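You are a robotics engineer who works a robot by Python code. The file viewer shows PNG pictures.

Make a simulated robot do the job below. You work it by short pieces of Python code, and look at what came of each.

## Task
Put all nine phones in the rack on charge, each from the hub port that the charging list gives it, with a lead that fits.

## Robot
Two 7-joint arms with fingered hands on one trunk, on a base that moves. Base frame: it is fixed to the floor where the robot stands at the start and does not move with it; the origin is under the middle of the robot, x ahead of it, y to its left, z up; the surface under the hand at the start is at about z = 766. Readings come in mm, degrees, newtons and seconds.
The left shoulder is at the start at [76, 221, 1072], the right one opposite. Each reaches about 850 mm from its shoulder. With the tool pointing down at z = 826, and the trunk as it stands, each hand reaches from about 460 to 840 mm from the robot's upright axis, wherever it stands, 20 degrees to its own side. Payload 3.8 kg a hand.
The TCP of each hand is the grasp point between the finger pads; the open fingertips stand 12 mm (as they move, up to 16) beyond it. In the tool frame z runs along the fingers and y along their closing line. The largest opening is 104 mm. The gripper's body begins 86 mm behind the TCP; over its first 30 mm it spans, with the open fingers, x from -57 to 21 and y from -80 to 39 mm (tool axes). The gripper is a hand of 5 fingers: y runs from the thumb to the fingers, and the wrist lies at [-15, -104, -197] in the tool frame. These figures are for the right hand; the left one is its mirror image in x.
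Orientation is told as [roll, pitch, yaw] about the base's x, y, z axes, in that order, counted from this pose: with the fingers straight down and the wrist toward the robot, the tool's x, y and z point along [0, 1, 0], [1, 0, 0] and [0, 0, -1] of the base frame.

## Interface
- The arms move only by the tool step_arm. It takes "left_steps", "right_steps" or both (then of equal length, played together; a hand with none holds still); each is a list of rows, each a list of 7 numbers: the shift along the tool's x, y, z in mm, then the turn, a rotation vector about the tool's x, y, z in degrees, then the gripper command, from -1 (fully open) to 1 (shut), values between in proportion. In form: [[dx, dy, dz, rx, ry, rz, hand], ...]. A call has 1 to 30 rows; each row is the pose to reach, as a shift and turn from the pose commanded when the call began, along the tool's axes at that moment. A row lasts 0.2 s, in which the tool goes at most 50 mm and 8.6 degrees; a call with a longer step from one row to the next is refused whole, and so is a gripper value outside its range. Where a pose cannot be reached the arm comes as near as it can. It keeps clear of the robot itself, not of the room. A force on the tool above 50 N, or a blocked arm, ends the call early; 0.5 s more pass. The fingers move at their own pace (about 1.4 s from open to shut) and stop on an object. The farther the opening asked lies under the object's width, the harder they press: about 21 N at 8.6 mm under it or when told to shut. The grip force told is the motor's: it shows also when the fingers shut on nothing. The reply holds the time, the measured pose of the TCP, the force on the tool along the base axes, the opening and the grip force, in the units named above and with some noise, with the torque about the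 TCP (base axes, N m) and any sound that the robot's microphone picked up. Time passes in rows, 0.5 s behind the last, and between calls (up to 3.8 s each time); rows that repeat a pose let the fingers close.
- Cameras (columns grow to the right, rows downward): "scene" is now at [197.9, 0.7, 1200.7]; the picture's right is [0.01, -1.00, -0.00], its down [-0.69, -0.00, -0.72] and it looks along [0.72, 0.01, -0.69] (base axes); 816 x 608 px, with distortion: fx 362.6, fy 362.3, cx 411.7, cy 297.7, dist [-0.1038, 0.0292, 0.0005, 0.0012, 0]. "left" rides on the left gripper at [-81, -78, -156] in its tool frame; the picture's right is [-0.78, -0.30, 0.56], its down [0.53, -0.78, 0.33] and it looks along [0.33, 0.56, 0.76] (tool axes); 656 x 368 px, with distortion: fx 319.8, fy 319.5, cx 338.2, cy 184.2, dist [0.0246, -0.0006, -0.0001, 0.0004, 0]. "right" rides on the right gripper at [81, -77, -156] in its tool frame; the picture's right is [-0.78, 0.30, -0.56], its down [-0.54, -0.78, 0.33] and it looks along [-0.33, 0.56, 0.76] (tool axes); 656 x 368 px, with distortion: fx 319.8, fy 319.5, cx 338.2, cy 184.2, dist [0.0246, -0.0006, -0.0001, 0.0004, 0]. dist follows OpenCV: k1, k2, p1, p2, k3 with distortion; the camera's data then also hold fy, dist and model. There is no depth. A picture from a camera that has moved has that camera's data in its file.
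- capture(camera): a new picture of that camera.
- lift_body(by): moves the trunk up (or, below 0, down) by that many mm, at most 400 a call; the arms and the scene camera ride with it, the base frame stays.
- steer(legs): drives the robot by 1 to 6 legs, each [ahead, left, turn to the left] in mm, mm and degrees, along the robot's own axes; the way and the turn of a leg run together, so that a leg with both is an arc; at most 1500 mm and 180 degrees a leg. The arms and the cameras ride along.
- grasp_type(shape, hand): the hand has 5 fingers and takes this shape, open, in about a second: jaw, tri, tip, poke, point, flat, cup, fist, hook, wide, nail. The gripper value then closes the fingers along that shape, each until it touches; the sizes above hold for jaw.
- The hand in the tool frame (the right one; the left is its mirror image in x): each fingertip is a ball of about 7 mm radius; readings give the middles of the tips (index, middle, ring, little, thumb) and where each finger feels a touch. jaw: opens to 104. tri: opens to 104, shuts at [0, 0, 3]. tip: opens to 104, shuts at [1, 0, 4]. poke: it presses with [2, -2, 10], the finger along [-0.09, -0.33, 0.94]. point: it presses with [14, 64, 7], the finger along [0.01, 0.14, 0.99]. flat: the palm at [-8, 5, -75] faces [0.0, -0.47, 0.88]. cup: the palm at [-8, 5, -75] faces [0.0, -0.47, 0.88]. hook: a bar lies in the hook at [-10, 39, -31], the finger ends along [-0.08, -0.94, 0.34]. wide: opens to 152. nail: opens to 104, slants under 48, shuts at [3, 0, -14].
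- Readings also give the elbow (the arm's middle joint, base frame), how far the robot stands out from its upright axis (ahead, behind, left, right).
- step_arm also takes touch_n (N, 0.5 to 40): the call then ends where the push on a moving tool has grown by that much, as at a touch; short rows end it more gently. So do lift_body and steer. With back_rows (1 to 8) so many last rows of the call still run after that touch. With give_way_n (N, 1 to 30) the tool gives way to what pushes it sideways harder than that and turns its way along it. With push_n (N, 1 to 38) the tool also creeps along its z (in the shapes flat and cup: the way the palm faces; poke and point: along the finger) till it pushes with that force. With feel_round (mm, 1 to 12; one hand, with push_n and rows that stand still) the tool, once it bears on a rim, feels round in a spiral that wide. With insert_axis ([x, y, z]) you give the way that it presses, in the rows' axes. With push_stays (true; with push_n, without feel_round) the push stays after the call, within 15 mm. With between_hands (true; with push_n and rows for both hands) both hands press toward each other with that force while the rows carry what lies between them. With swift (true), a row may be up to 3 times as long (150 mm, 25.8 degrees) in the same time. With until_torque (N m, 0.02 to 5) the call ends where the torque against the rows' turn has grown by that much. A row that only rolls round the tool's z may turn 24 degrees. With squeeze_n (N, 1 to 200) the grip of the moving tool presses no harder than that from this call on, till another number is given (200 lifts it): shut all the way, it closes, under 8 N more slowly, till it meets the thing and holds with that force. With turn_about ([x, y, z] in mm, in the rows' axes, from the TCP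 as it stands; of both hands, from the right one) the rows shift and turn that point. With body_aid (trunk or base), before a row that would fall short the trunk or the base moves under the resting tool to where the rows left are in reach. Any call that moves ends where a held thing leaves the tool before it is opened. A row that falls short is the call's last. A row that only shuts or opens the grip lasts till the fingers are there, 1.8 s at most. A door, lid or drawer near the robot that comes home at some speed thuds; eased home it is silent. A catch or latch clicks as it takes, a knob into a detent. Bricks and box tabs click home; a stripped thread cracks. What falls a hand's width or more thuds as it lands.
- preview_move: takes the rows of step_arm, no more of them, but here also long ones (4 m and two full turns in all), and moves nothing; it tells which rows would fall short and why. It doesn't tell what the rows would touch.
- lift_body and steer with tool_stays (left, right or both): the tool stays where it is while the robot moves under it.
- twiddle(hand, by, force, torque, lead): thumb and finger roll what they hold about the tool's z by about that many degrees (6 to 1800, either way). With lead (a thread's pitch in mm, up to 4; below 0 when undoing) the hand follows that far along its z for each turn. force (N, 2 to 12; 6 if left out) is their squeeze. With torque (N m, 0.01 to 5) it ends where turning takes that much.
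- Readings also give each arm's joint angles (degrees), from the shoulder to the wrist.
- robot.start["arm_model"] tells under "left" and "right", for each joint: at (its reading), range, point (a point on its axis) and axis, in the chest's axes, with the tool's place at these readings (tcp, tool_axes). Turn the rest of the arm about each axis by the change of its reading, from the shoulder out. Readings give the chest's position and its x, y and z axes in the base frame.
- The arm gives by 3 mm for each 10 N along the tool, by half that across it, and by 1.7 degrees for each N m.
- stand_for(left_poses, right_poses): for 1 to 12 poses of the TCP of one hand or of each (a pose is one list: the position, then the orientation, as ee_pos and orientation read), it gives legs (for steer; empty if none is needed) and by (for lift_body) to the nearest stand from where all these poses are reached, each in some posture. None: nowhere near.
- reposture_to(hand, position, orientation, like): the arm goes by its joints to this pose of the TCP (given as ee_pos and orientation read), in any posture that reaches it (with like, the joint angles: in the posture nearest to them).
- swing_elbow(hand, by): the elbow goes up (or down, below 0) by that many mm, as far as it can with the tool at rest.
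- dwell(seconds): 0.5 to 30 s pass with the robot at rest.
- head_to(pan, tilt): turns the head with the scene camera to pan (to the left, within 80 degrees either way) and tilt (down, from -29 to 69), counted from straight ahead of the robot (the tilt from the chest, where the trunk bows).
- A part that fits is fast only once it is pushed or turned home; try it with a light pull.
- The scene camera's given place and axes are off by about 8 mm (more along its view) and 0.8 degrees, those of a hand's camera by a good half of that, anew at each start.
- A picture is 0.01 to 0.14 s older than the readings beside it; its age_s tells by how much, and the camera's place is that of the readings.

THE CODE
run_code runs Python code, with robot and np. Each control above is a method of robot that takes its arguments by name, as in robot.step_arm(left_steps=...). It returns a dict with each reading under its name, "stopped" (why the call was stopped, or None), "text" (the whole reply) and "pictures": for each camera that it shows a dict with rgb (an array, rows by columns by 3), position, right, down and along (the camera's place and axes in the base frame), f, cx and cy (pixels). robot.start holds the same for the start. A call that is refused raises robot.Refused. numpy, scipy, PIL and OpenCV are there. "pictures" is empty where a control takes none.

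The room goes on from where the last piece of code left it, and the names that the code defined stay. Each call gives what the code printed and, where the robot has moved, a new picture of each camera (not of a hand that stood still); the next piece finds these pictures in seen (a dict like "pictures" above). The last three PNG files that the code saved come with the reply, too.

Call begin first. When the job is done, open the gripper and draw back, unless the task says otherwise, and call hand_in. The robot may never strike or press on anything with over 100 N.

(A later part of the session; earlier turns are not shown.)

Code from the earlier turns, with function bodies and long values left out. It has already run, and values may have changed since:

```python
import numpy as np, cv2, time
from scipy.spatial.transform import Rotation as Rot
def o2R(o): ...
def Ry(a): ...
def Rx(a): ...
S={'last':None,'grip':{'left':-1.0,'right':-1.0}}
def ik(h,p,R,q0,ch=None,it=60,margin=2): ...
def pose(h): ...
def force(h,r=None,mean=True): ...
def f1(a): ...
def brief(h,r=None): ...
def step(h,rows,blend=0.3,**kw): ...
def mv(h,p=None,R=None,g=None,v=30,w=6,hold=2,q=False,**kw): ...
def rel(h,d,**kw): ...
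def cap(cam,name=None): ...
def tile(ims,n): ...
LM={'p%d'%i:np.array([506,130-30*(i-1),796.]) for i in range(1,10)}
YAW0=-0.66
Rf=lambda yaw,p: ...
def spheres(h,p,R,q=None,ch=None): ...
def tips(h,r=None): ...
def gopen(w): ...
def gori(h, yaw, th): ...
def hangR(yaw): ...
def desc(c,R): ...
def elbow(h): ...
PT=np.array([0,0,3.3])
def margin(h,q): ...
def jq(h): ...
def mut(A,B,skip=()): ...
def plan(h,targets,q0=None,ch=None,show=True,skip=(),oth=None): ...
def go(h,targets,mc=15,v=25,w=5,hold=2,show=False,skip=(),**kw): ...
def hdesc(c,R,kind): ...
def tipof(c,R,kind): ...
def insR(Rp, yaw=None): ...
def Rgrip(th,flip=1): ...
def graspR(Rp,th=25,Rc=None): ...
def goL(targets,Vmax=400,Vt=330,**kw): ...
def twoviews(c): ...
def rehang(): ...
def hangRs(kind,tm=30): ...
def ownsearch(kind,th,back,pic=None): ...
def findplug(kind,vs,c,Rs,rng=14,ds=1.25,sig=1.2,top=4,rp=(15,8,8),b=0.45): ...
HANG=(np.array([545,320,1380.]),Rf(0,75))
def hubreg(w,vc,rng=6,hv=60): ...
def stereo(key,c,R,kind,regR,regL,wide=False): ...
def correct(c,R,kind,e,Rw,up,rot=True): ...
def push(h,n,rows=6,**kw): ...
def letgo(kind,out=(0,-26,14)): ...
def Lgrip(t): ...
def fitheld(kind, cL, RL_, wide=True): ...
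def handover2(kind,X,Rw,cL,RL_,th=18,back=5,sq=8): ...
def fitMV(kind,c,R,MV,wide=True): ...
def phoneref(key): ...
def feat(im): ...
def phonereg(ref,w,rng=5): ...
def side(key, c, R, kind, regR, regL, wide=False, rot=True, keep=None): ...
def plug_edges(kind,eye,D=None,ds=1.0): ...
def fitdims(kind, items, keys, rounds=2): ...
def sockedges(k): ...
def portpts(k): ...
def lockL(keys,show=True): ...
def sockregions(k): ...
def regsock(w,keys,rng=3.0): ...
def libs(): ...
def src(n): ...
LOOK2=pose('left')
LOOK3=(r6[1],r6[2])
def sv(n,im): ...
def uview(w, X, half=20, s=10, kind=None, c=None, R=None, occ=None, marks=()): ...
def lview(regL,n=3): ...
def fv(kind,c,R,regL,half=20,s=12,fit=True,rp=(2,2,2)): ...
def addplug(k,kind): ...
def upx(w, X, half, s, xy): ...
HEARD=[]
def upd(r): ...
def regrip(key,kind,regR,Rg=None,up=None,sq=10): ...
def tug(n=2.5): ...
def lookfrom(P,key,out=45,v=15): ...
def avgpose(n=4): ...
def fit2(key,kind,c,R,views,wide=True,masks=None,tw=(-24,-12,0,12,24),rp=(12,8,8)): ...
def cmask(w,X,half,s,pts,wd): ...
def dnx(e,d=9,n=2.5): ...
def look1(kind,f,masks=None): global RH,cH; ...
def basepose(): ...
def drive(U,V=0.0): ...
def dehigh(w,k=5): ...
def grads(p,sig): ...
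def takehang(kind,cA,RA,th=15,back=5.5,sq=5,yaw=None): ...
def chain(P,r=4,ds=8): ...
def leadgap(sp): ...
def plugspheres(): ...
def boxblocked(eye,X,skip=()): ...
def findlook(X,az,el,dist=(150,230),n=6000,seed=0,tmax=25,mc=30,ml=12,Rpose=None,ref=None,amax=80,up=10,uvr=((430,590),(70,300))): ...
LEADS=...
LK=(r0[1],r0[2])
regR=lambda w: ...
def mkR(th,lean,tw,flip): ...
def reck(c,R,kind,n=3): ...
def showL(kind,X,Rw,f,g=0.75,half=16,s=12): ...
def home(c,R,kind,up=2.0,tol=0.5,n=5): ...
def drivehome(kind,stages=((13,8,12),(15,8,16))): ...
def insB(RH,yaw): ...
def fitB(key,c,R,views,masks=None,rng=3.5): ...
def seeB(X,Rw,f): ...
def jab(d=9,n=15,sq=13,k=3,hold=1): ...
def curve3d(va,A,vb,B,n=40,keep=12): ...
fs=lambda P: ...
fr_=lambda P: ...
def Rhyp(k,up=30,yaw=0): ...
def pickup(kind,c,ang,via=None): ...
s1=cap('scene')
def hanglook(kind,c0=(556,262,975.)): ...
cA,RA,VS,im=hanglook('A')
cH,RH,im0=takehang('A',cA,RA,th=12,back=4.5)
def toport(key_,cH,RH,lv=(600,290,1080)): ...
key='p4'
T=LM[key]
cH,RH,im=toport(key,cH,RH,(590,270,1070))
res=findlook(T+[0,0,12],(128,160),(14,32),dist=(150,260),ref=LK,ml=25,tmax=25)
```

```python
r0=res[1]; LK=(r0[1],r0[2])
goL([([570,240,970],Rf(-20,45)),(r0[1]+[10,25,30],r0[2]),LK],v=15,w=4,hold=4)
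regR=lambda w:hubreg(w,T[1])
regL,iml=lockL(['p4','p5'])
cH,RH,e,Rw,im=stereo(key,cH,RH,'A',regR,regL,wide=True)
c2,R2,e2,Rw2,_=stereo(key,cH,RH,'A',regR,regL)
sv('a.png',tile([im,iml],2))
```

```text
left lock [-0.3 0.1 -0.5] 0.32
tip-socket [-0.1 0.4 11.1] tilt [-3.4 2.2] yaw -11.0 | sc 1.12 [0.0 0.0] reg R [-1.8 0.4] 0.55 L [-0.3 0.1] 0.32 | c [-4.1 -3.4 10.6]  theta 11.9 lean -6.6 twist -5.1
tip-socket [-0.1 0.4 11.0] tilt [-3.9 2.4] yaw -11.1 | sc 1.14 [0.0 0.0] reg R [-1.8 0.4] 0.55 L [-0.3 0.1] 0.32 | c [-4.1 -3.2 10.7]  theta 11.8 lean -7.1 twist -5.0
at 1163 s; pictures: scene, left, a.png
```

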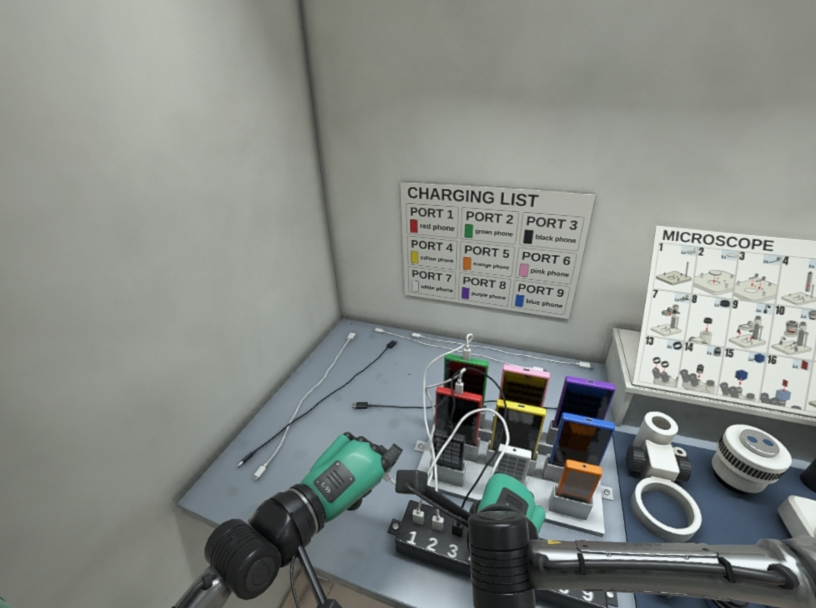

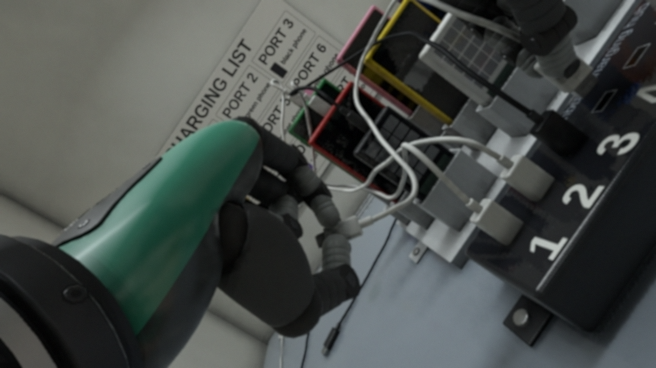

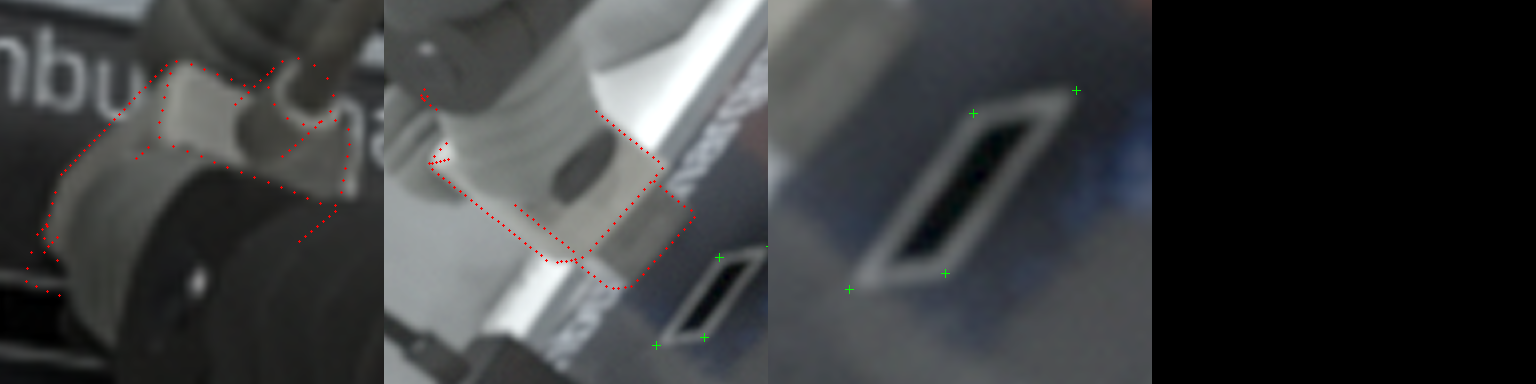

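```python
RH=mkR(12.5,-4.0,-5.5,np.sign(RH[1,2])); cH=np.array([-4.0,-3.0,10.7])
X,Rw,e=reck(cH,RH,'A'); correct(cH,RH,'A',e,Rw,9)
wA=lview(regL,4)
res2=findlook(T+[0,0,10],(168,195),(12,34),dist=(150,260),ml=18,tmax=30,amax=50)
```

```text
reckoned tip-socket [1.1 -0.1 11.0] tilt [-1.1 0.9] F [0.4 -0.1 -0.0]
110 [483.0 115.6 858.1] [27.7 -33.5 -36.8] [-37   0 -12 135   9 -19 -41] uv [458. 159.] d 232 az 170 el 23 arm 32 lead 31
115 [483.6 126.6 860.3] [40.1 -30.7 -41.5] [-39  -3 -13 134   0 -14 -47] uv [463. 123.] d 225 az 170 el 18 arm 29 lead 27
122 [469.0 146.5 849.1] [25.3 -28.3 -26.3] [-42 -11 -10 138   0 -23 -39] uv [469. 100.] d 235 az 170 el 25 arm 43 lead 24
125 [472.8 97.2 861.3] [-7.3 -36.2 -12.1] [-38  -2  -8 136  26 -24 -28] uv [439. 225.] d 253 az 170 el 34 arm 28 lead 40
138 [461.3 103.3 842.8] [-29.6 -32.8 13.2] [-43  -7  -8 132  34 -14 -21] uv [439. 225.] d 253 az 170 el 34 arm 53 lead 31
at 1165 s; pictures: scene, right
```

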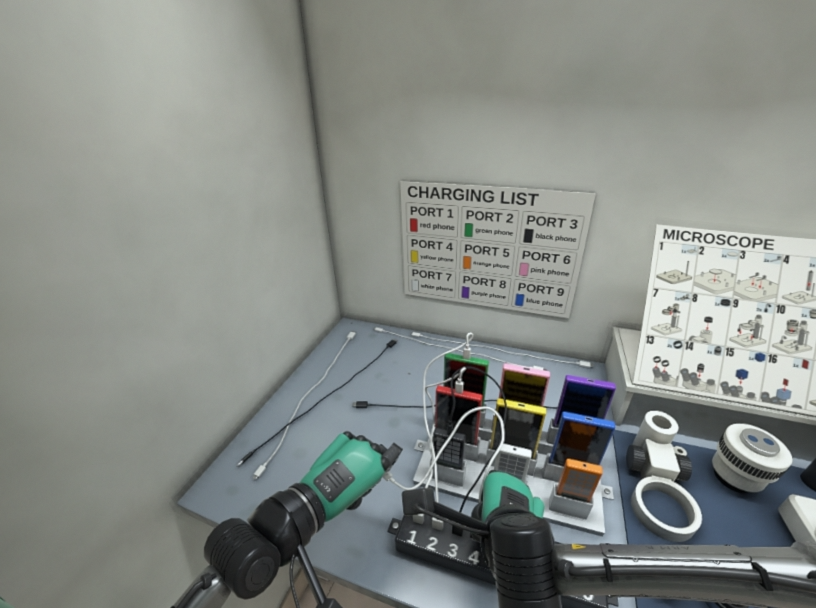

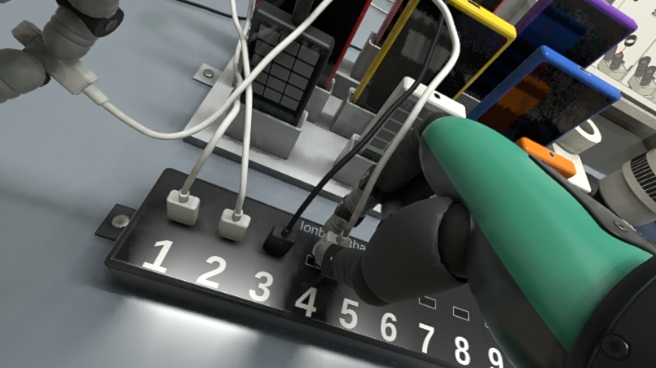

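```python
X,Rw,e=home(cH,RH,'A',2.5)
i0=showL('A',X,Rw,regL,0.9)
dnx(e*0.6); r=push('right',4,4); brief('right')
X,Rw,e=reck(cH,RH,'A')
sv('a.png',tile([i0,showL('A',X,Rw,regL,0.9)],1))
```

```text
reckoned tip-socket [0.8 1.1 8.5] tilt [-0.2 0.3] F [-0.1 0.1 -0.0]
reckoned tip-socket [0.0 0.5 4.8] tilt [-0.3 0.3] F [-0.5 0.1 -0.1]
reckoned tip-socket [0.0 -1.4 2.7] tilt [-0.2 0.3] F [0.1 -0.1 -0.4]
reckoned tip-socket [-0.4 0.5 0.9] tilt [-0.2 0.3] F [-0.1 -0.4 -0.6]
reckoned tip-socket [0.2 -0.7 2.3] tilt [-0.2 0.3] F [-0.4 -0.1 0.0]
reckoned tip-socket [-0.1 0.6 2.3] tilt [-0.2 0.3] F [-0.1 -0.3 -0.5]
R p [507.7 38.7 825.8] o [12.8 -3.8 -6.2] F [-0.1 -0.2 2.5] gap 3.3 gf 8.0 {'right_touch': [[1.4, 2.2, 3.1], None, None, None, [1.6, -5.9, 3.4]], "right joints allow a turn about the tool's z of": [90.0, -360.0]} 
reckoned tip-socket [0.2 1.5 -1.8] tilt [-0.1 0.3] F [-0.1 -0.2 2.5]
at 1173 s; pictures: scene, right, a.png
```

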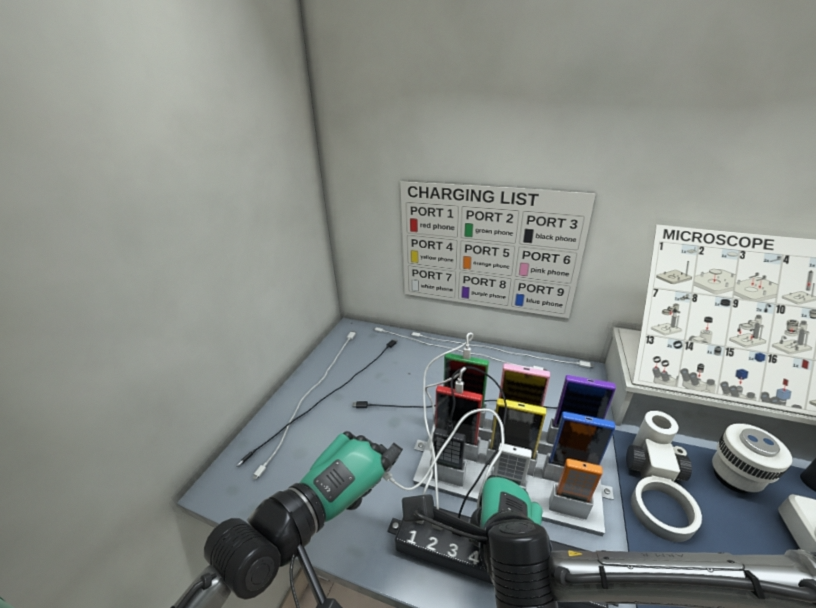

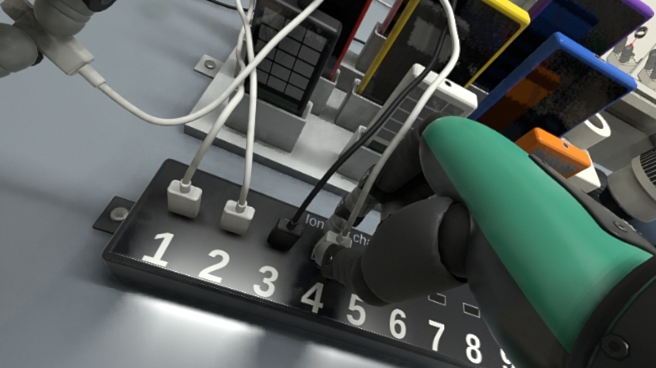

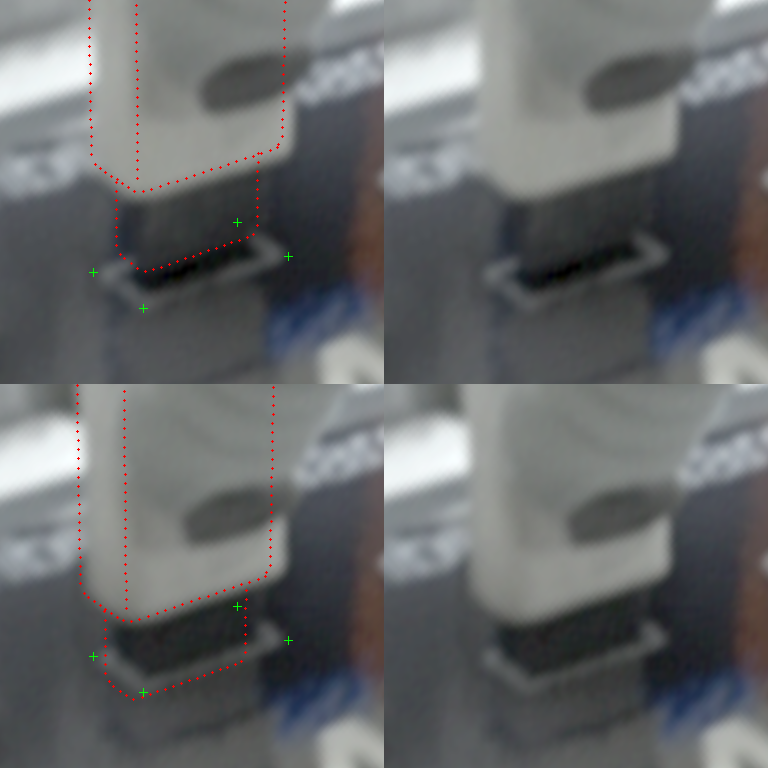

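```python
rel('right',[0,-0.8,-1],v=1,q=True,hold=0)
ok=drivehome('A'); X,Rw,e=reck(cH,RH,'A'); i0=showL('A',X,Rw,regL,0.9)
if ok:
    letgo('A'); addplug(key,'A'); i0=showL('A',T+[0,0,11.4],hangR(YAW0),regL,0.9)
sv('a.png',i0)
```

```text
F [-0.2 1.2 9.1] z 819.8 tips [3.0 5.5 5.0] [0.8 -11.6 3.2]
   HEARD 1177.7 snap
F [-0.2 1.1 13.0] z 817.3 tips [1.2 6.1 3.6] [-0.6 -11.5 3.2]
reckoned tip-socket [0.3 2.7 -9.6] tilt [0.2 0.5] F [-0.2 1.1 13.0]
let go, F before [0.9 0.6 -0.6] after [0.1 -0.1 -0.1]
at 1184 s; pictures: scene, right, a.png
```

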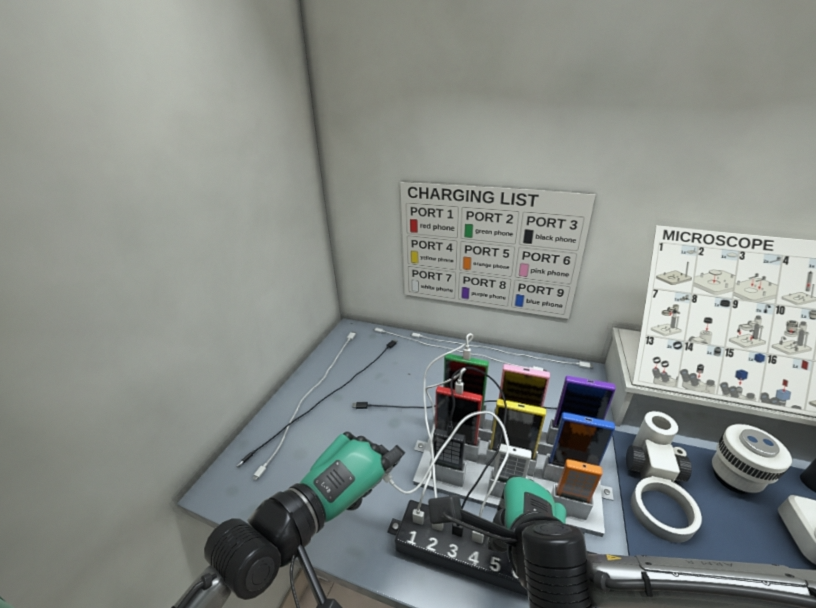

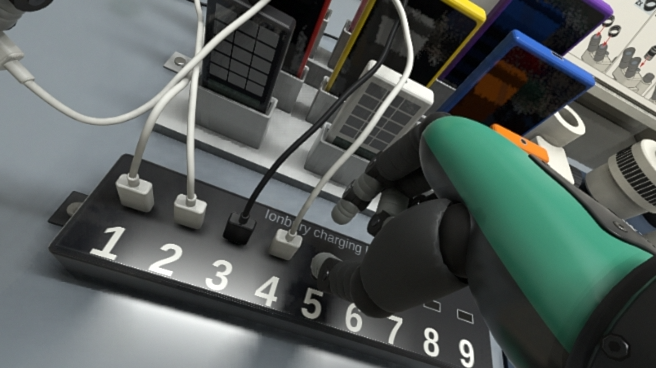

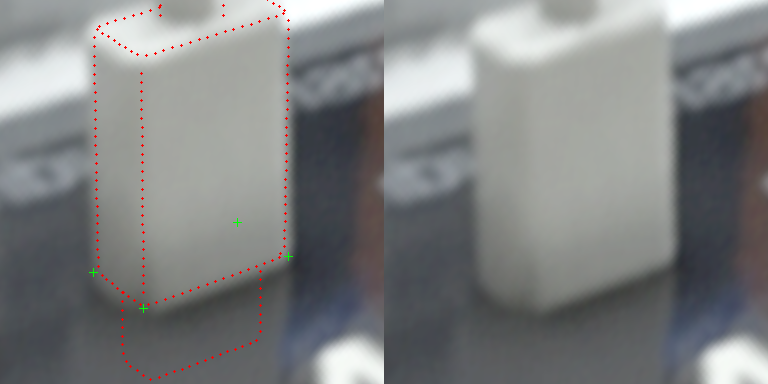

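```python
go('right',[(pose('right')[0]+[-15,-25,50],pose('right')[1]),([480,-50,1000],gori('right',10,-18))],v=20)
goL([(LK[0]+[20,15,60],LK[1]),([580,220,980],Rf(-20,45))],v=10,w=4); brief('left')
for H in ([585,195,1005],[570,160,1040],[560,120,1050],[560,80,1060],[570,40,1060]):
  for yw in (-8,-20):
    H=np.array(H,float); Rl=o2R([0,0,yw])@Ry(-58)@Rx(-45); pl=H-Rl@[-8,-2,-8]; Rr=Rl@Lgrip(17)@Rgrip(16,1).T
    ql,el=ik('left',pl,Rl,jq('left')); qr,er=ik('right',H-Rr@[0,0,8],Rr,[52,9,-56,111,30,-94,138]); qp,ep=ik('right',H-Rr@[35,0,55],Rr,[52,9,-56,111,30,-94,138])
    print(H,yw,np.round(ql),round(el),round(margin('left',ql)),np.round(qr),round(er),round(margin('right',qr)),round(margin('right',qp)),leadgap(spheres('left',pl,Rl))[0],leadgap(spheres('right',H-Rr@[35,0,55],Rr))[0])
```

```text
L p [580.5 220.3 978.9] o [-0.1 -45.1 -20.2] F [0.1 0.0 0.1] gap 3.6 gf 9.2 {'left_touch': [[-3.0, 4.1, -8.8], None, None, None, [-0.9, -6.8, -8.0]], "left joints allow a turn about the tool's z of": [220.0, -20.0]} 
[ 585.  195. 1005.] -8 [-10.  -4.  14. 130.  49. -40.  15.] 0 14 [ 58.   0. -57.  96.  30. -90. 135.] 0 23 20 104 73
[ 585.  195. 1005.] -20 [ -8.  11.  15. 124.  69. -42.  10.] 0 20 [ 57.  -3. -59.  96.  22. -96. 147.] 0 19 13 106 87
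[ 570.  160. 1040.] -8 [-11. -11.  10. 138.  38. -45.  19.] 0 6 [ 58.   4. -53. 105.  34. -96. 135.] 0 19 14 112 114
[ 570.  160. 1040.] -20 [ -7.   4.  13. 132.  56. -48.  18.] 0 12 [  58.    1.  -55.  105.   26. -102.  147.] 0 13 6 107 123
[ 560.  120. 1050.] -8 [-14. -17.   2. 141.  29. -45.  19.] 0 3 [ 56.  10. -50. 112.  37. -99. 134.] 0 16 11 107 140
[ 560.  120. 1050.] -20 [ -8.  -2.   7. 137.  47. -50.  20.] 0 7 [  56.    7.  -52.  113.   29. -106.  146.] 0 9 4 104 147
[ 560.   80. 1060.] -8 [-15. -21.  -7. 141.  18. -44.  21.] 0 2 [  55.   16.  -46.  117.   41. -101.  133.] 0 14 11 111 160
[ 560.   80. 1060.] -20 [ -7.  -8.   0. 138.  37. -51.  21.] 0 6 [  55.   12.  -48.  119.   32. -107.  145.] 0 8 3 105 163
[ 570.   40. 1060.] -8 [-14. -21. -14. 137.   7. -40.  28.] 0 2 [ 54.  22. -41. 119.  45. -99. 129.] 0 16 13 101 168
[ 570.   40. 1060.] -20 [ -6. -14.  -6. 135.  28. -49.  21.] 0 9 [  53.   19.  -44.  121.   36. -106.  141.] 0 9 5 91 171
at 1190 s; pictures: scene, right, left
```

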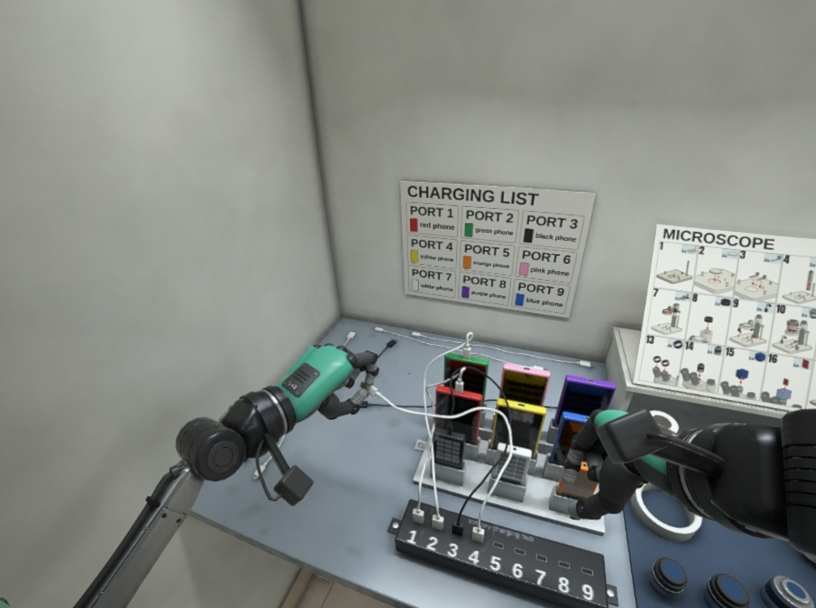

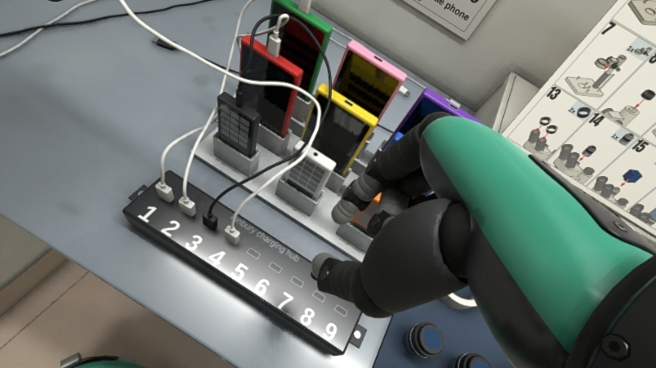

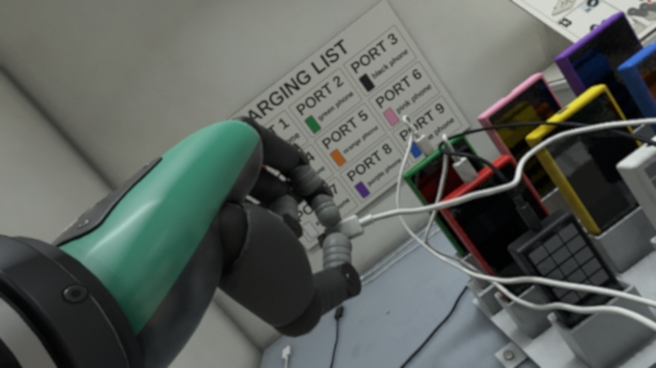

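```python
open('lib44.py','w').write('''
def present(kind,H=(585,195,1005),yw=-8,cL0=(-9,-2,-9.)):
    H=np.array(H,float); Rl=o2R([0,0,yw])@Ry(-58)@Rx(-45); Rr=Rl@Lgrip(17)@Rgrip(18,1).T
    goL((H-Rl@[-8,-2,-8],Rl),v=10,w=4)
    go('right',(H+[-75,-155,55],gori('right',25,-25)),v=20)
    if elbow('right')[2]>1130: upd(robot.swing_elbow(hand='right',by=-120.))
    mv('right',g=0.3,hold=1,q=True,squeeze_n=200)
    go('right',(H-Rr@[35,0,55],Rr),v=15,hold=3)
    return fitheld(kind,np.array(cL0,float),Lgrip(17))
def takeover(kind,X,Rw,cL,RL_,th=15,back=5,sq=8,PG=None):
    PG=PT if PG is None else np.array(PG,float)
    Rg=graspR(Rw,th); gp=X-Rw[:,0]*back
    go('right',(gp-Rg@PG-Rg@[16,0,14],Rg),skip=('index','thumb'),v=8,hold=3,mc=8)
    X,Rw,cL,RL_,im0=fitheld(kind,cL,RL_,wide=False); Rg=graspR(Rw,th)
    for it in range(3):
        tp,tR,_=avgpose(2); e=(X-Rw[:,0]*back)-(tp+tR@PG)
        if it: print('off',f1(tR.T@e))
        if it and np.linalg.norm(e)<0.9: break
        p,Rc=pose('right'); r=mv('right',p+Rc@PG+e-Rg@PG,Rg,v=3,w=2,hold=3,q=True,touch_n=4)
        X,Rw,cL,RL_,im=fitheld(kind,cL,RL_,wide=False)
    step('right',[[0,0,0,0,0,0,1]]*6,squeeze_n=sq); brief('right'); print('left force',f1(force('left')),tips('right'))
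    tp,tR,_=avgpose(2)
    return X,Rw,tR.T@(X-tp),tR.T@Rw,tile([im0,im],1)
def leftoff(Rw):
    step('left',[[0,0,0,0,0,0,gopen(27)]]*3,squeeze_n=200)
    rel('left',Rw[:,0]*30,v=6,q=True,hold=0); rel('left',Rw[:,0]*50,v=15,q=True); print(tips('right'),S['last']['right_touch'],S['last']['right_gripper_force'])
''')
exec(open('lib44.py').read())
X,Rw,cL,RL_,i0=present('C')
X,Rw,cH,RH,im=takeover('C',X,Rw,cL,RL_); print(hdesc(cH,RH,'C'))
sv('a.png',tile([i0,im],2))
```

```text
held: in left c [-9.5 -2.7 -8.0] axis [ 0.97  0.06 -0.23] width [-0.07  1.   -0.05] sc 1.14 [0.6 0.5]
held: in left c [-9.3 -2.1 -7.8] axis [ 0.98  0.07 -0.21] width [-0.1   0.99 -0.13] sc 1.15 [0.2 0.2]
held: in left c [-9.3 -1.8 -7.8] axis [ 0.98  0.05 -0.19] width [-0.07  0.99 -0.1 ] sc 1.26 [0.4 0.4]
off [-0.1 0.5 1.8]
held: in left c [-9.1 -2.0 -7.4] axis [ 0.98  0.04 -0.19] width [-0.06  0.99 -0.08] sc 1.24 [0.3 0.2]
off [0.6 0.4 0.0]
R p [582.5 185.9 1011.2] o [50.0 28.3 -34.3] F [0.5 -0.1 0.1] gap 1.1 gf 7.8 {'right_touch': [[0.3, 5.3, 3.4], None, None, None, [0.6, -1.8, 4.9]], "right joints allow a turn about the tool's z of": [80.0, -360.0]} 
left force [-0.3 0.2 -0.2] (array([1.6, 8.8, 3.9]), array([ 0.9, -7.1,  3.7]))
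c [0.7 0.6 8.8] tip [-4.0 0.9 24.3] theta 16.9 lean 0.9 twist 3.1
at 1211 s; pictures: scene, right, left, a.png
```

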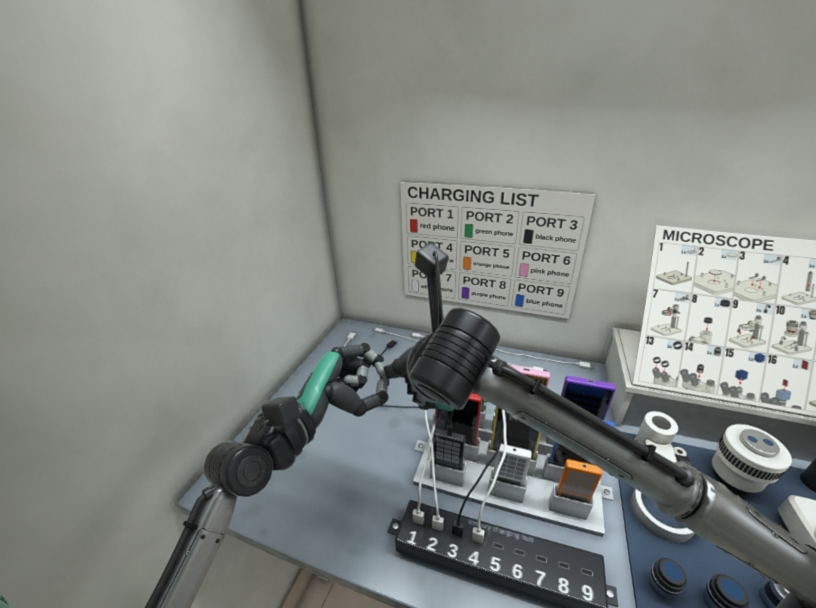

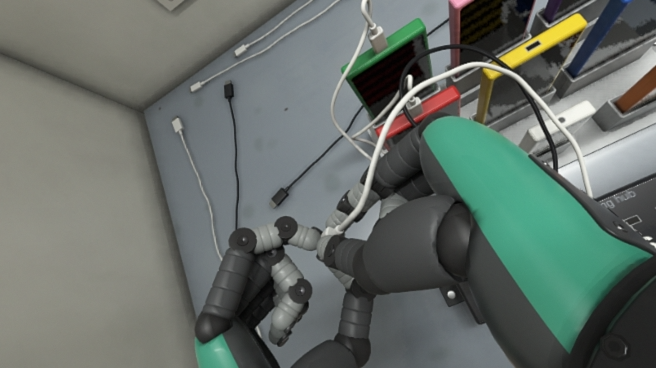

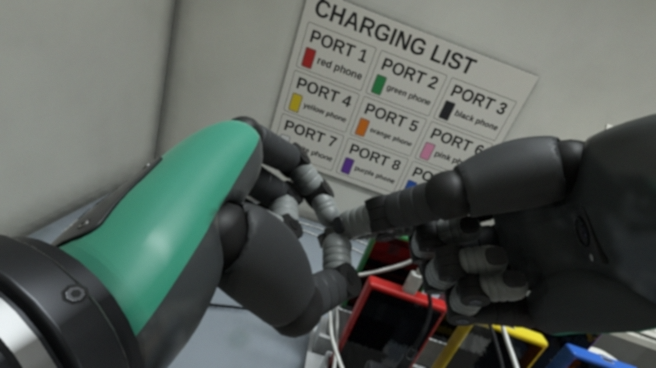

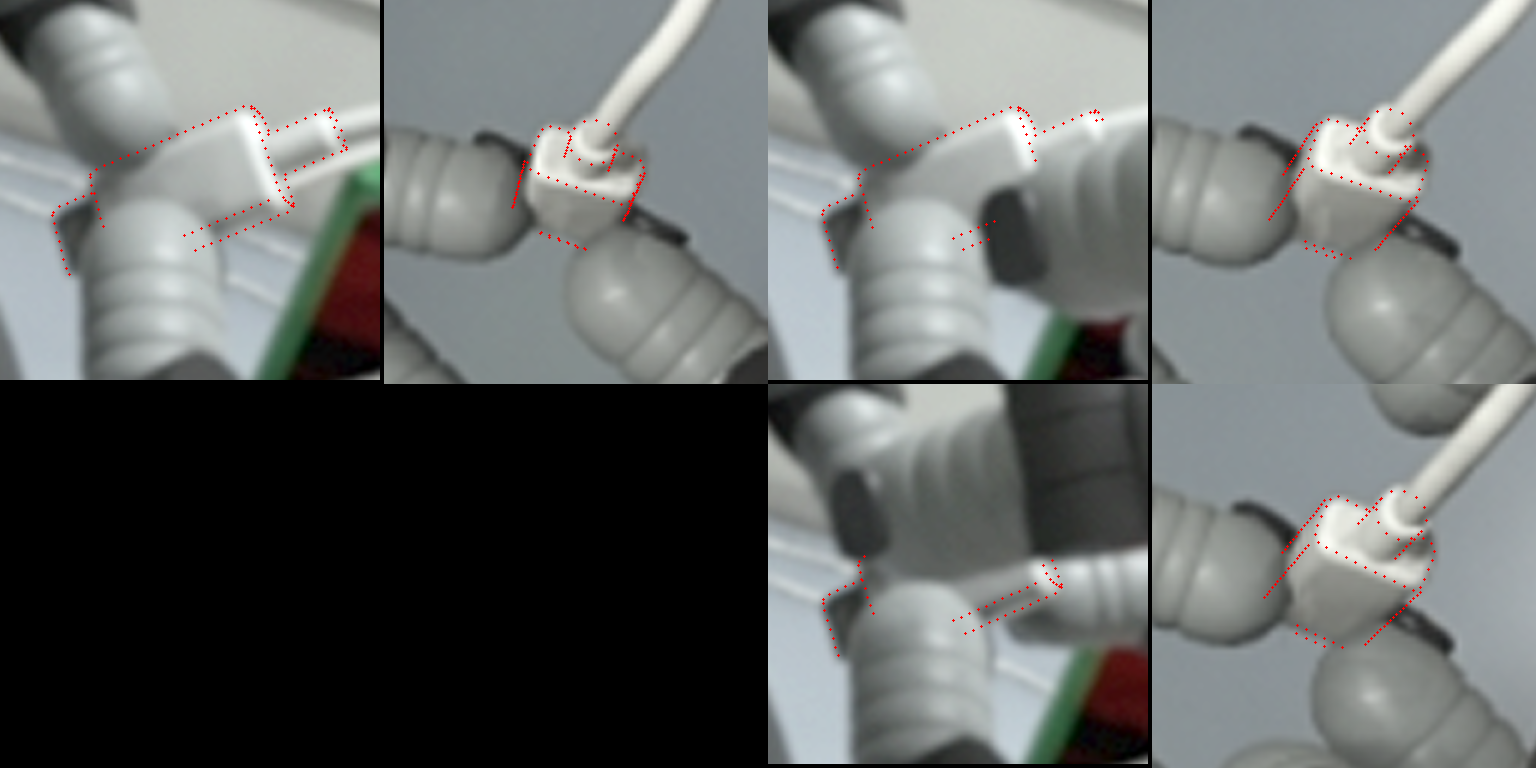

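```python
leftoff(Rw)
def tophone(key_,kind,cH,RH,yaw=None,up=9):
    T=LM[key_]; Ri=insR(RH) if kind=='C' else insB(RH,yaw); tip=tipof(cH,RH,kind); p=pose('right')[0]; pt=T-Ri@tip
    go('right',[(np.array([p[0],p[1]-50,max(p[2],1040)+20]),Ri),(np.array([pt[0]-10,pt[1],1050]),Ri),(pt+[0,0,40],Ri),(pt+[0,0,up],Ri)],v=14,hold=3,show=True)
key='yellow'; T=LM[key]; kind='C'
cH,RH=np.array([-2.5,0.8,10]),mkR(17,2,-10,1)
tophone(key,'C',cH,RH)
resA=findlook(T+[0,0,8],(95,128),(16,32),dist=(130,280),tmax=20,ref=LOOK2,amax=90,ml=18)
resB=findlook(T+[0,0,8],(158,185),(16,32),dist=(130,240),tmax=20,ref=LOOK3,amax=90,ml=18)
```

```text
(array([1.6, 8.8, 3.9]), array([-0.1, -6.4,  2.8])) [[1.0, 5.3, 3.7], None, None, None, [0.5, -1.4, 3.5]] 8.0
[583.6 136.7 1060.0] q [ 86   7 -73  96  45 -94  97] e0/0 el [ 426 -230 1159] index-pl_red:77 curl-pl_red:86 curl-pl_black:91 
[652.0 4.1 1050.0] q [ 83  28 -69 100  49 -85  83] e0/0 el [ 402 -333 1149] index-pink:105 index-pl_green:109 index-pl_red:111 
[662.0 4.1 990.0] q [ 78  28 -73  98  44 -78  83] e0/0 el [ 396 -334 1124] index-pink:45 curl-pink:64 index-purple:67 
[662.0 4.1 959.0] q [ 75  28 -75  97  42 -75  84] e0/0 el [ 392 -334 1112] index-pink:20 curl-pink:35 curl-purple:42 
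119 [740.0 42.9 1029.7] [53.8 -36.0 -96.6] [ 40  27 -28  88 100 -37 -97] uv [587. 136.] d 179 az 122 el 24 arm 35 lead 23
121 [740.1 55.0 1027.1] [56.3 -34.1 -93.6] [ 38  30 -29  92  95 -30 -94] uv [576. 107.] d 180 az 123 el 21 arm 40 lead 19
124 [714.8 30.3 1042.4] [41.4 -46.5 -101.9] [ 43  23 -23  80 111 -54 -96] uv [581. 255.] d 206 az 119 el 28 arm 31 lead 38
126 [710.2 26.0 1045.3] [44.6 -44.4 -105.8] [ 43  23 -24  80 111 -55 -98] uv [581. 255.] d 206 az 119 el 28 arm 26 lead 43
128 [712.4 55.3 1034.1] [44.3 -51.2 -96.7] [ 35  24 -18  86 113 -47 -98] uv [575. 232.] d 208 az 123 el 21 arm 44 lead 29
87 [710.5 54.8 1012.3] [25.1 -48.5 -38.1] [ 16   3 -17 110   4 -32 -15] uv [552. 283.] d 172 az 171 el 32 arm 29 lead 19
89 [699.0 113.0 1008.5] [47.2 -39.0 -47.0] [ 12   6 -15 116  -6 -34 -22] uv [585.  86.] d 174 az 158 el 21 arm 51 lead 31
90 [698.0 58.3 1023.7] [28.6 -48.3 -43.8] [ 17   9 -18 114   9 -33 -14] uv [561. 273.] d 189 az 167 el 31 arm 26 lead 27
91 [693.6 47.3 1012.6] [21.5 -56.3 -41.0] [ 13  10 -18 111  15 -20 -13] uv [519. 300.] d 184 az 168 el 25 arm 35 lead 19
92 [676.6 42.8 1013.9] [29.5 -59.2 -47.3] [  9   9 -19 113  12 -14 -16] uv [503. 299.] d 191 az 171 el 19 arm 27 lead 24
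at 1223 s; pictures: scene, right, left
```

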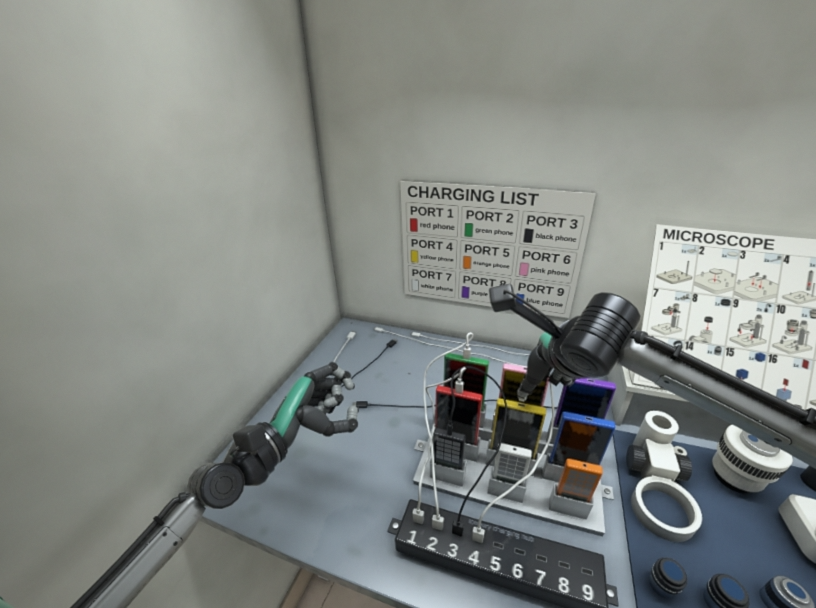

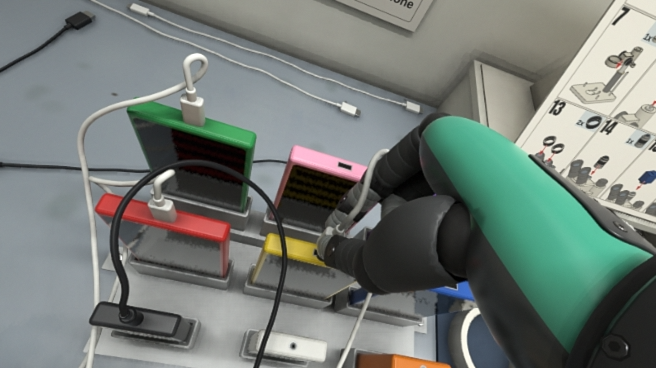

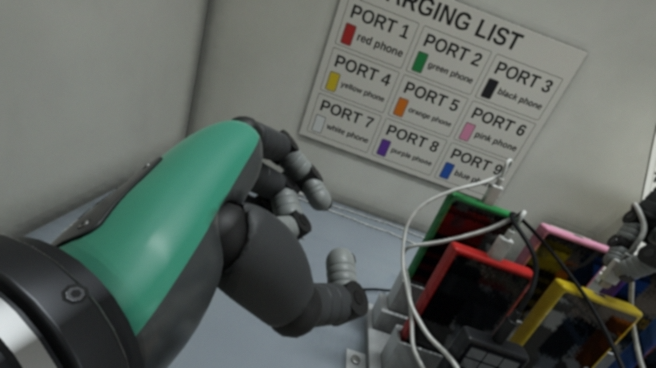

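```python
open('lib45.py','w').write('''
def pathgap(h,targets):
    p0,Rc=pose(h); g=999; LS={k:chain(v) for k,v in LEADS.items()}
    for p,R in targets:
        p=np.array(p,float); d=Rot.from_matrix(Rc.T@R).as_rotvec(); n=max(1,int(np.linalg.norm(p-p0)/15),int(np.degrees(np.linalg.norm(d))/5))
        for i in range(1,n+1): g=min(g,mut(spheres(h,p0+(p-p0)*i/n,Rc@Rot.from_rotvec(d*i/n).as_matrix()),LS)[0])
        p0,Rc=p,R
    return g
def route(h,P,offs=None,verbose=True):
    p0,Rc=pose(h); s=1 if h=='left' else -1; C=[[P]]
    for o in offs or ([0,45*s,0],[0,30*s,30],[0,20*s,60],[-30,50*s,50],[0,70*s,80],[-40,30*s,20],[0,0,50]):
        o=np.array(o,float); C+=[[(P[0]+o,P[1]),P],[(p0+o,Rc),(P[0]+o,P[1]),P],[(np.r_[p0[:2]+o[:2],max(p0[2],P[0][2])+o[2]],Rc),(P[0]+o,P[1]),P],[(p0+o,Rc),P]]
    best=None
    for w in C:
        g=pathgap(h,w)
        if best and min(g,25)<best[0]: continue
        ok,cl,q=plan(h,w,show=False)
        if not ok: continue
        L=sum(np.linalg.norm(a[0]-b[0]) for a,b in zip([(p0,Rc)]+w[:-1],w)); sc=min(g,cl-8,25)-L*0.002
        if best is None or sc>best[0]: best=(sc,w,g,cl)
        if sc>23.5: break
    if verbose: print('route via',[f1(x[0]) for x in best[1][:-1]],'lead gap',best[2],'clear',best[3])
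    return best
def lookfrom(P,key,v=15,mg=6):
    b=route('left',P)
    if b[2]<mg: raise RuntimeError('no route clear of the leads')
    goL(b[1],v=v,w=4,hold=4)
    f,im=lockL([key]); return f,lview(f,4)
''')
exec(open('lib45.py').read())
PB=(resB[2][1],resB[2][2]); PA=(resA[0][1],resA[0][2])
goL(([640,250,1040],Rf(-20,50)),v=20,w=5,hold=0)
fB,wB=lookfrom(PB,key); s1=cap('scene')
fA,wA=lookfrom(PA,key)
c_,R_,e,Rw,im=fit2(key,'C',cH,RH,[wA,wB])
sv('a.png',im)
```

```text
route via [] lead gap 25 clear 26
left lock [0.3 -0.0 0.5] 0.81
route via [] lead gap 23 clear 30
left lock [0.6 -0.0 0.8] 0.85
tip-socket [0.9 0.7 7.3] tilt [-2.7 1.0] yaw -8.9 | sc 1.32 [0.7 0.7] seen-reck [0.8 -0.0 -2.0] | c [-2.9 1.6 11.9]  theta 16.4 lean -1.1 twist -0.9 F [0.1 0.0 0.0]
at 1238 s; pictures: scene, left, a.png
```

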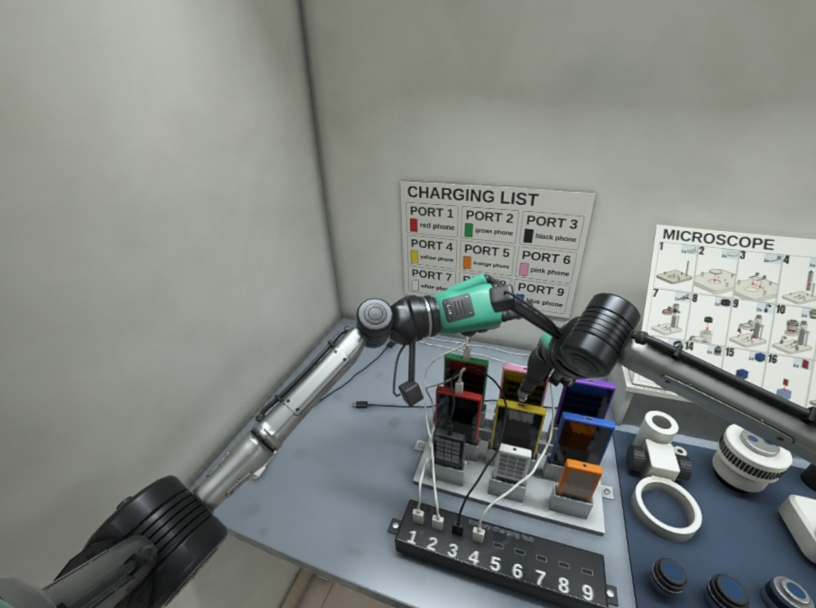

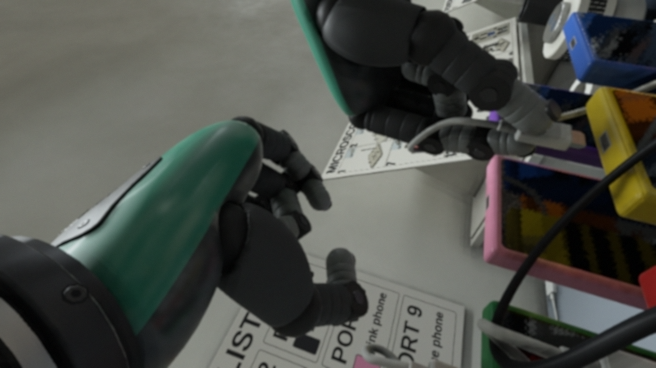

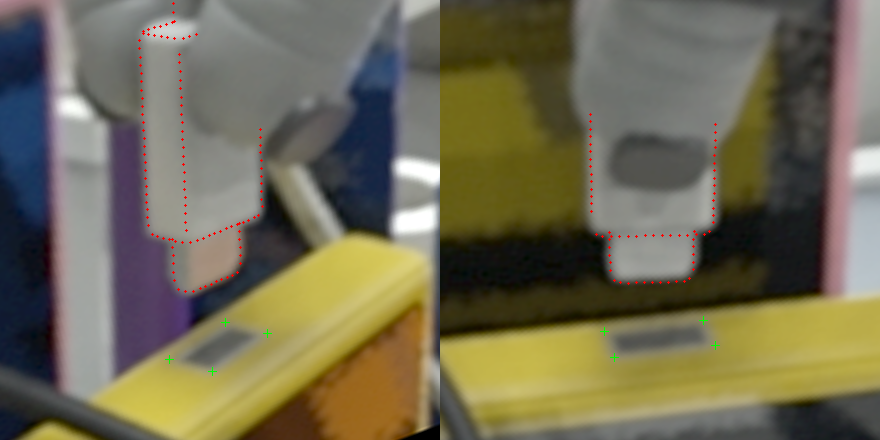

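```python
def finish(kind,f,c,R,e,Rw,masks=None,tol=0.6,n=3):
    correct(c,R,kind,e,Rw,2.5)
    for it in range(n):
        w=lview(f,3)
        c,R,e,Rw,im=fit2(key,kind,c,R,[w],wide=False,masks=masks,rp=(6,1.5,1.5)) if kind!='B' else fitB(key,c,R,[w],masks,rng=2.1)
        if np.linalg.norm(e[:2])<tol+0.15*it or it==n-1: break
        correct(c,R,kind,e,Rw,2.0,rot=False)
    dnx(e*0.6,9 if kind!='B' else 14); push('right',5,5)
    w=lview(f,3); c,R,e,Rw,i2=fit2(key,kind,c,R,[w],wide=False,masks=masks,rp=(6,1.5,1.5)) if kind!='B' else fitB(key,c,R,[w],masks,rng=2.1)
    return c,R,e,Rw,tile([im,i2,uview(w,LM[key]+[0,0,4],11,20)],3)
cH,RH,e,Rw,im=finish('C',fA,c_,R_,e,Rw)
sv('a.png',im)
```

```text
tip-socket [-0.0 -0.5 2.9] tilt [0.5 0.0] yaw 1.2 | sc 1.07 [0.0] seen-reck [0.3 0.4 -0.5] | c [-2.7 2.0 12.5]  theta 16.5 lean -0.5 twist -2.3 F [-0.2 -0.1 0.0]
tip-socket [0.4 0.2 -1.1] tilt [-0.1 -1.2] yaw 3.3 | sc 1.06 [0.0] seen-reck [0.7 -0.2 1.3] | c [-2.4 2.7 11.2]  theta 17.7 lean -1.1 twist -4.4 F [-0.1 -0.0 3.4]
at 1244 s; pictures: scene, right, a.png
```

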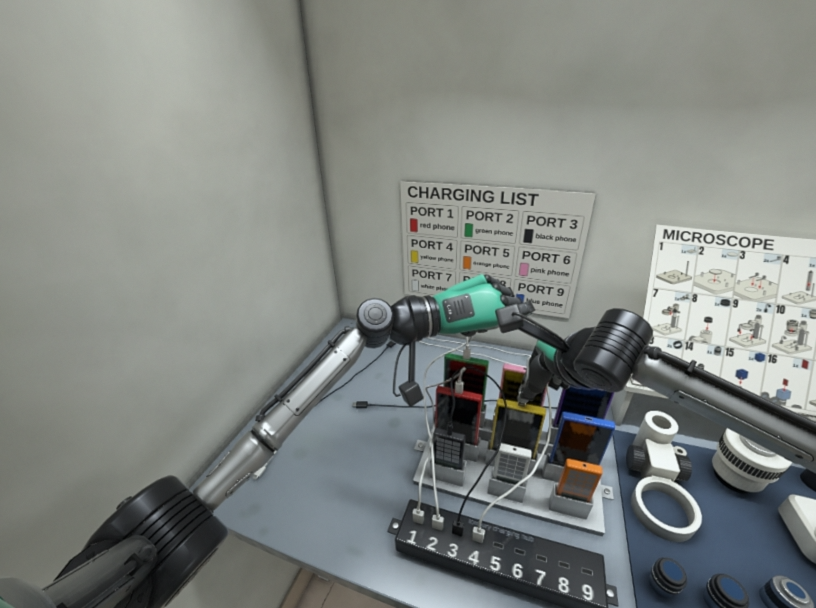

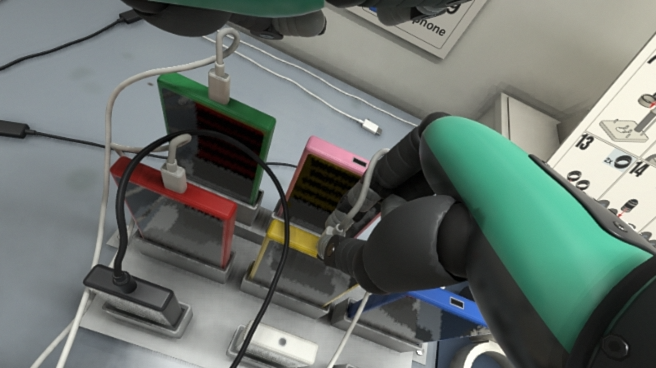

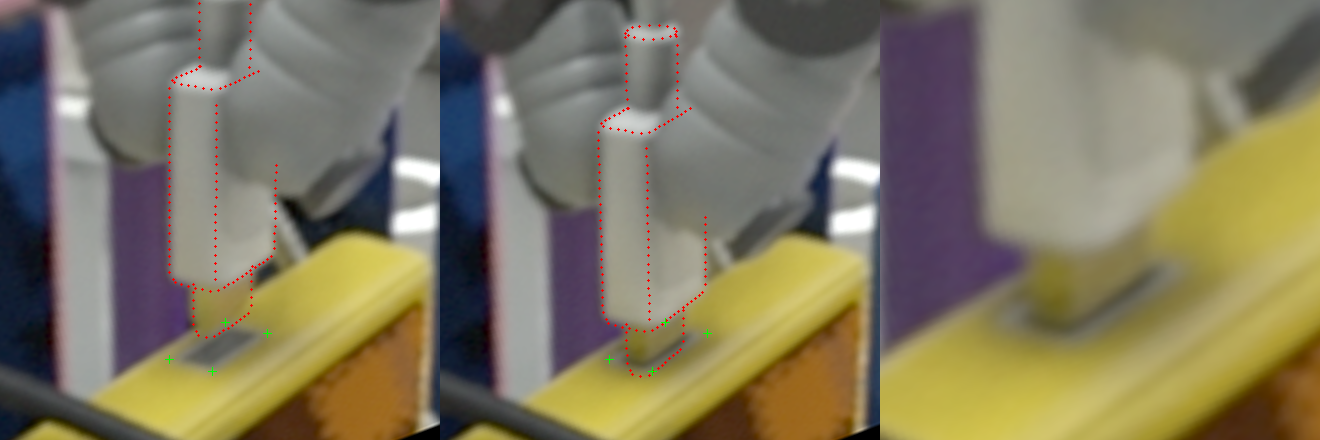

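```python
def homeC(f,masks=None):
    n0=len(HEARD); push('right',11,8,squeeze_n=14); e,Rw,i1=look1('C',f,masks); ims=[i1]; i,t=tips('right')
    if e[2]<-2.0 and abs(i[0]-t[0])<5:
        push('right',17,10,squeeze_n=200); e,Rw,i2=look1('C',f,masks); ims.append(i2)
    if len(HEARD)>n0:
        letgo('C'); addplug(key,'C'); ims.append(uview(lview(f,3),LM[key]+[0,0,14],22,10,'C',LM[key]+[0,0,10.15],hangR(YAW0)))
    return tile(ims,3)
sv('a.png',homeC(fA))
```

```text
tip-socket [0.5 0.6 -3.7] tilt [-2.3 -2.8] yaw 1.4 | sc 1.01 [0.0] seen-reck [1.0 0.1 1.1] | c [-2.0 3.7 10.2]  theta 19.7 lean -3.6 twist -2.6 F [-0.1 0.1 8.7]
   tips [2.0 9.6 4.5] [0.9 -6.3 2.2]
   HEARD 1248.3 snap
tip-socket [1.3 0.1 -7.2] tilt [-1.7 -3.1] yaw -2.1 | sc 0.94 [0.0] seen-reck [-0.5 -0.2 -0.2] | c [-2.2 3.2 10.3]  theta 20.1 lean -3.2 twist 0.8 F [-0.2 -1.2 14.4]
   tips [1.3 9.2 4.4] [0.9 -6.3 2.2]
let go, F before [0.2 0.8 -0.4] after [-0.1 -0.2 0.4]
at 1255 s; pictures: scene, right, a.png
```

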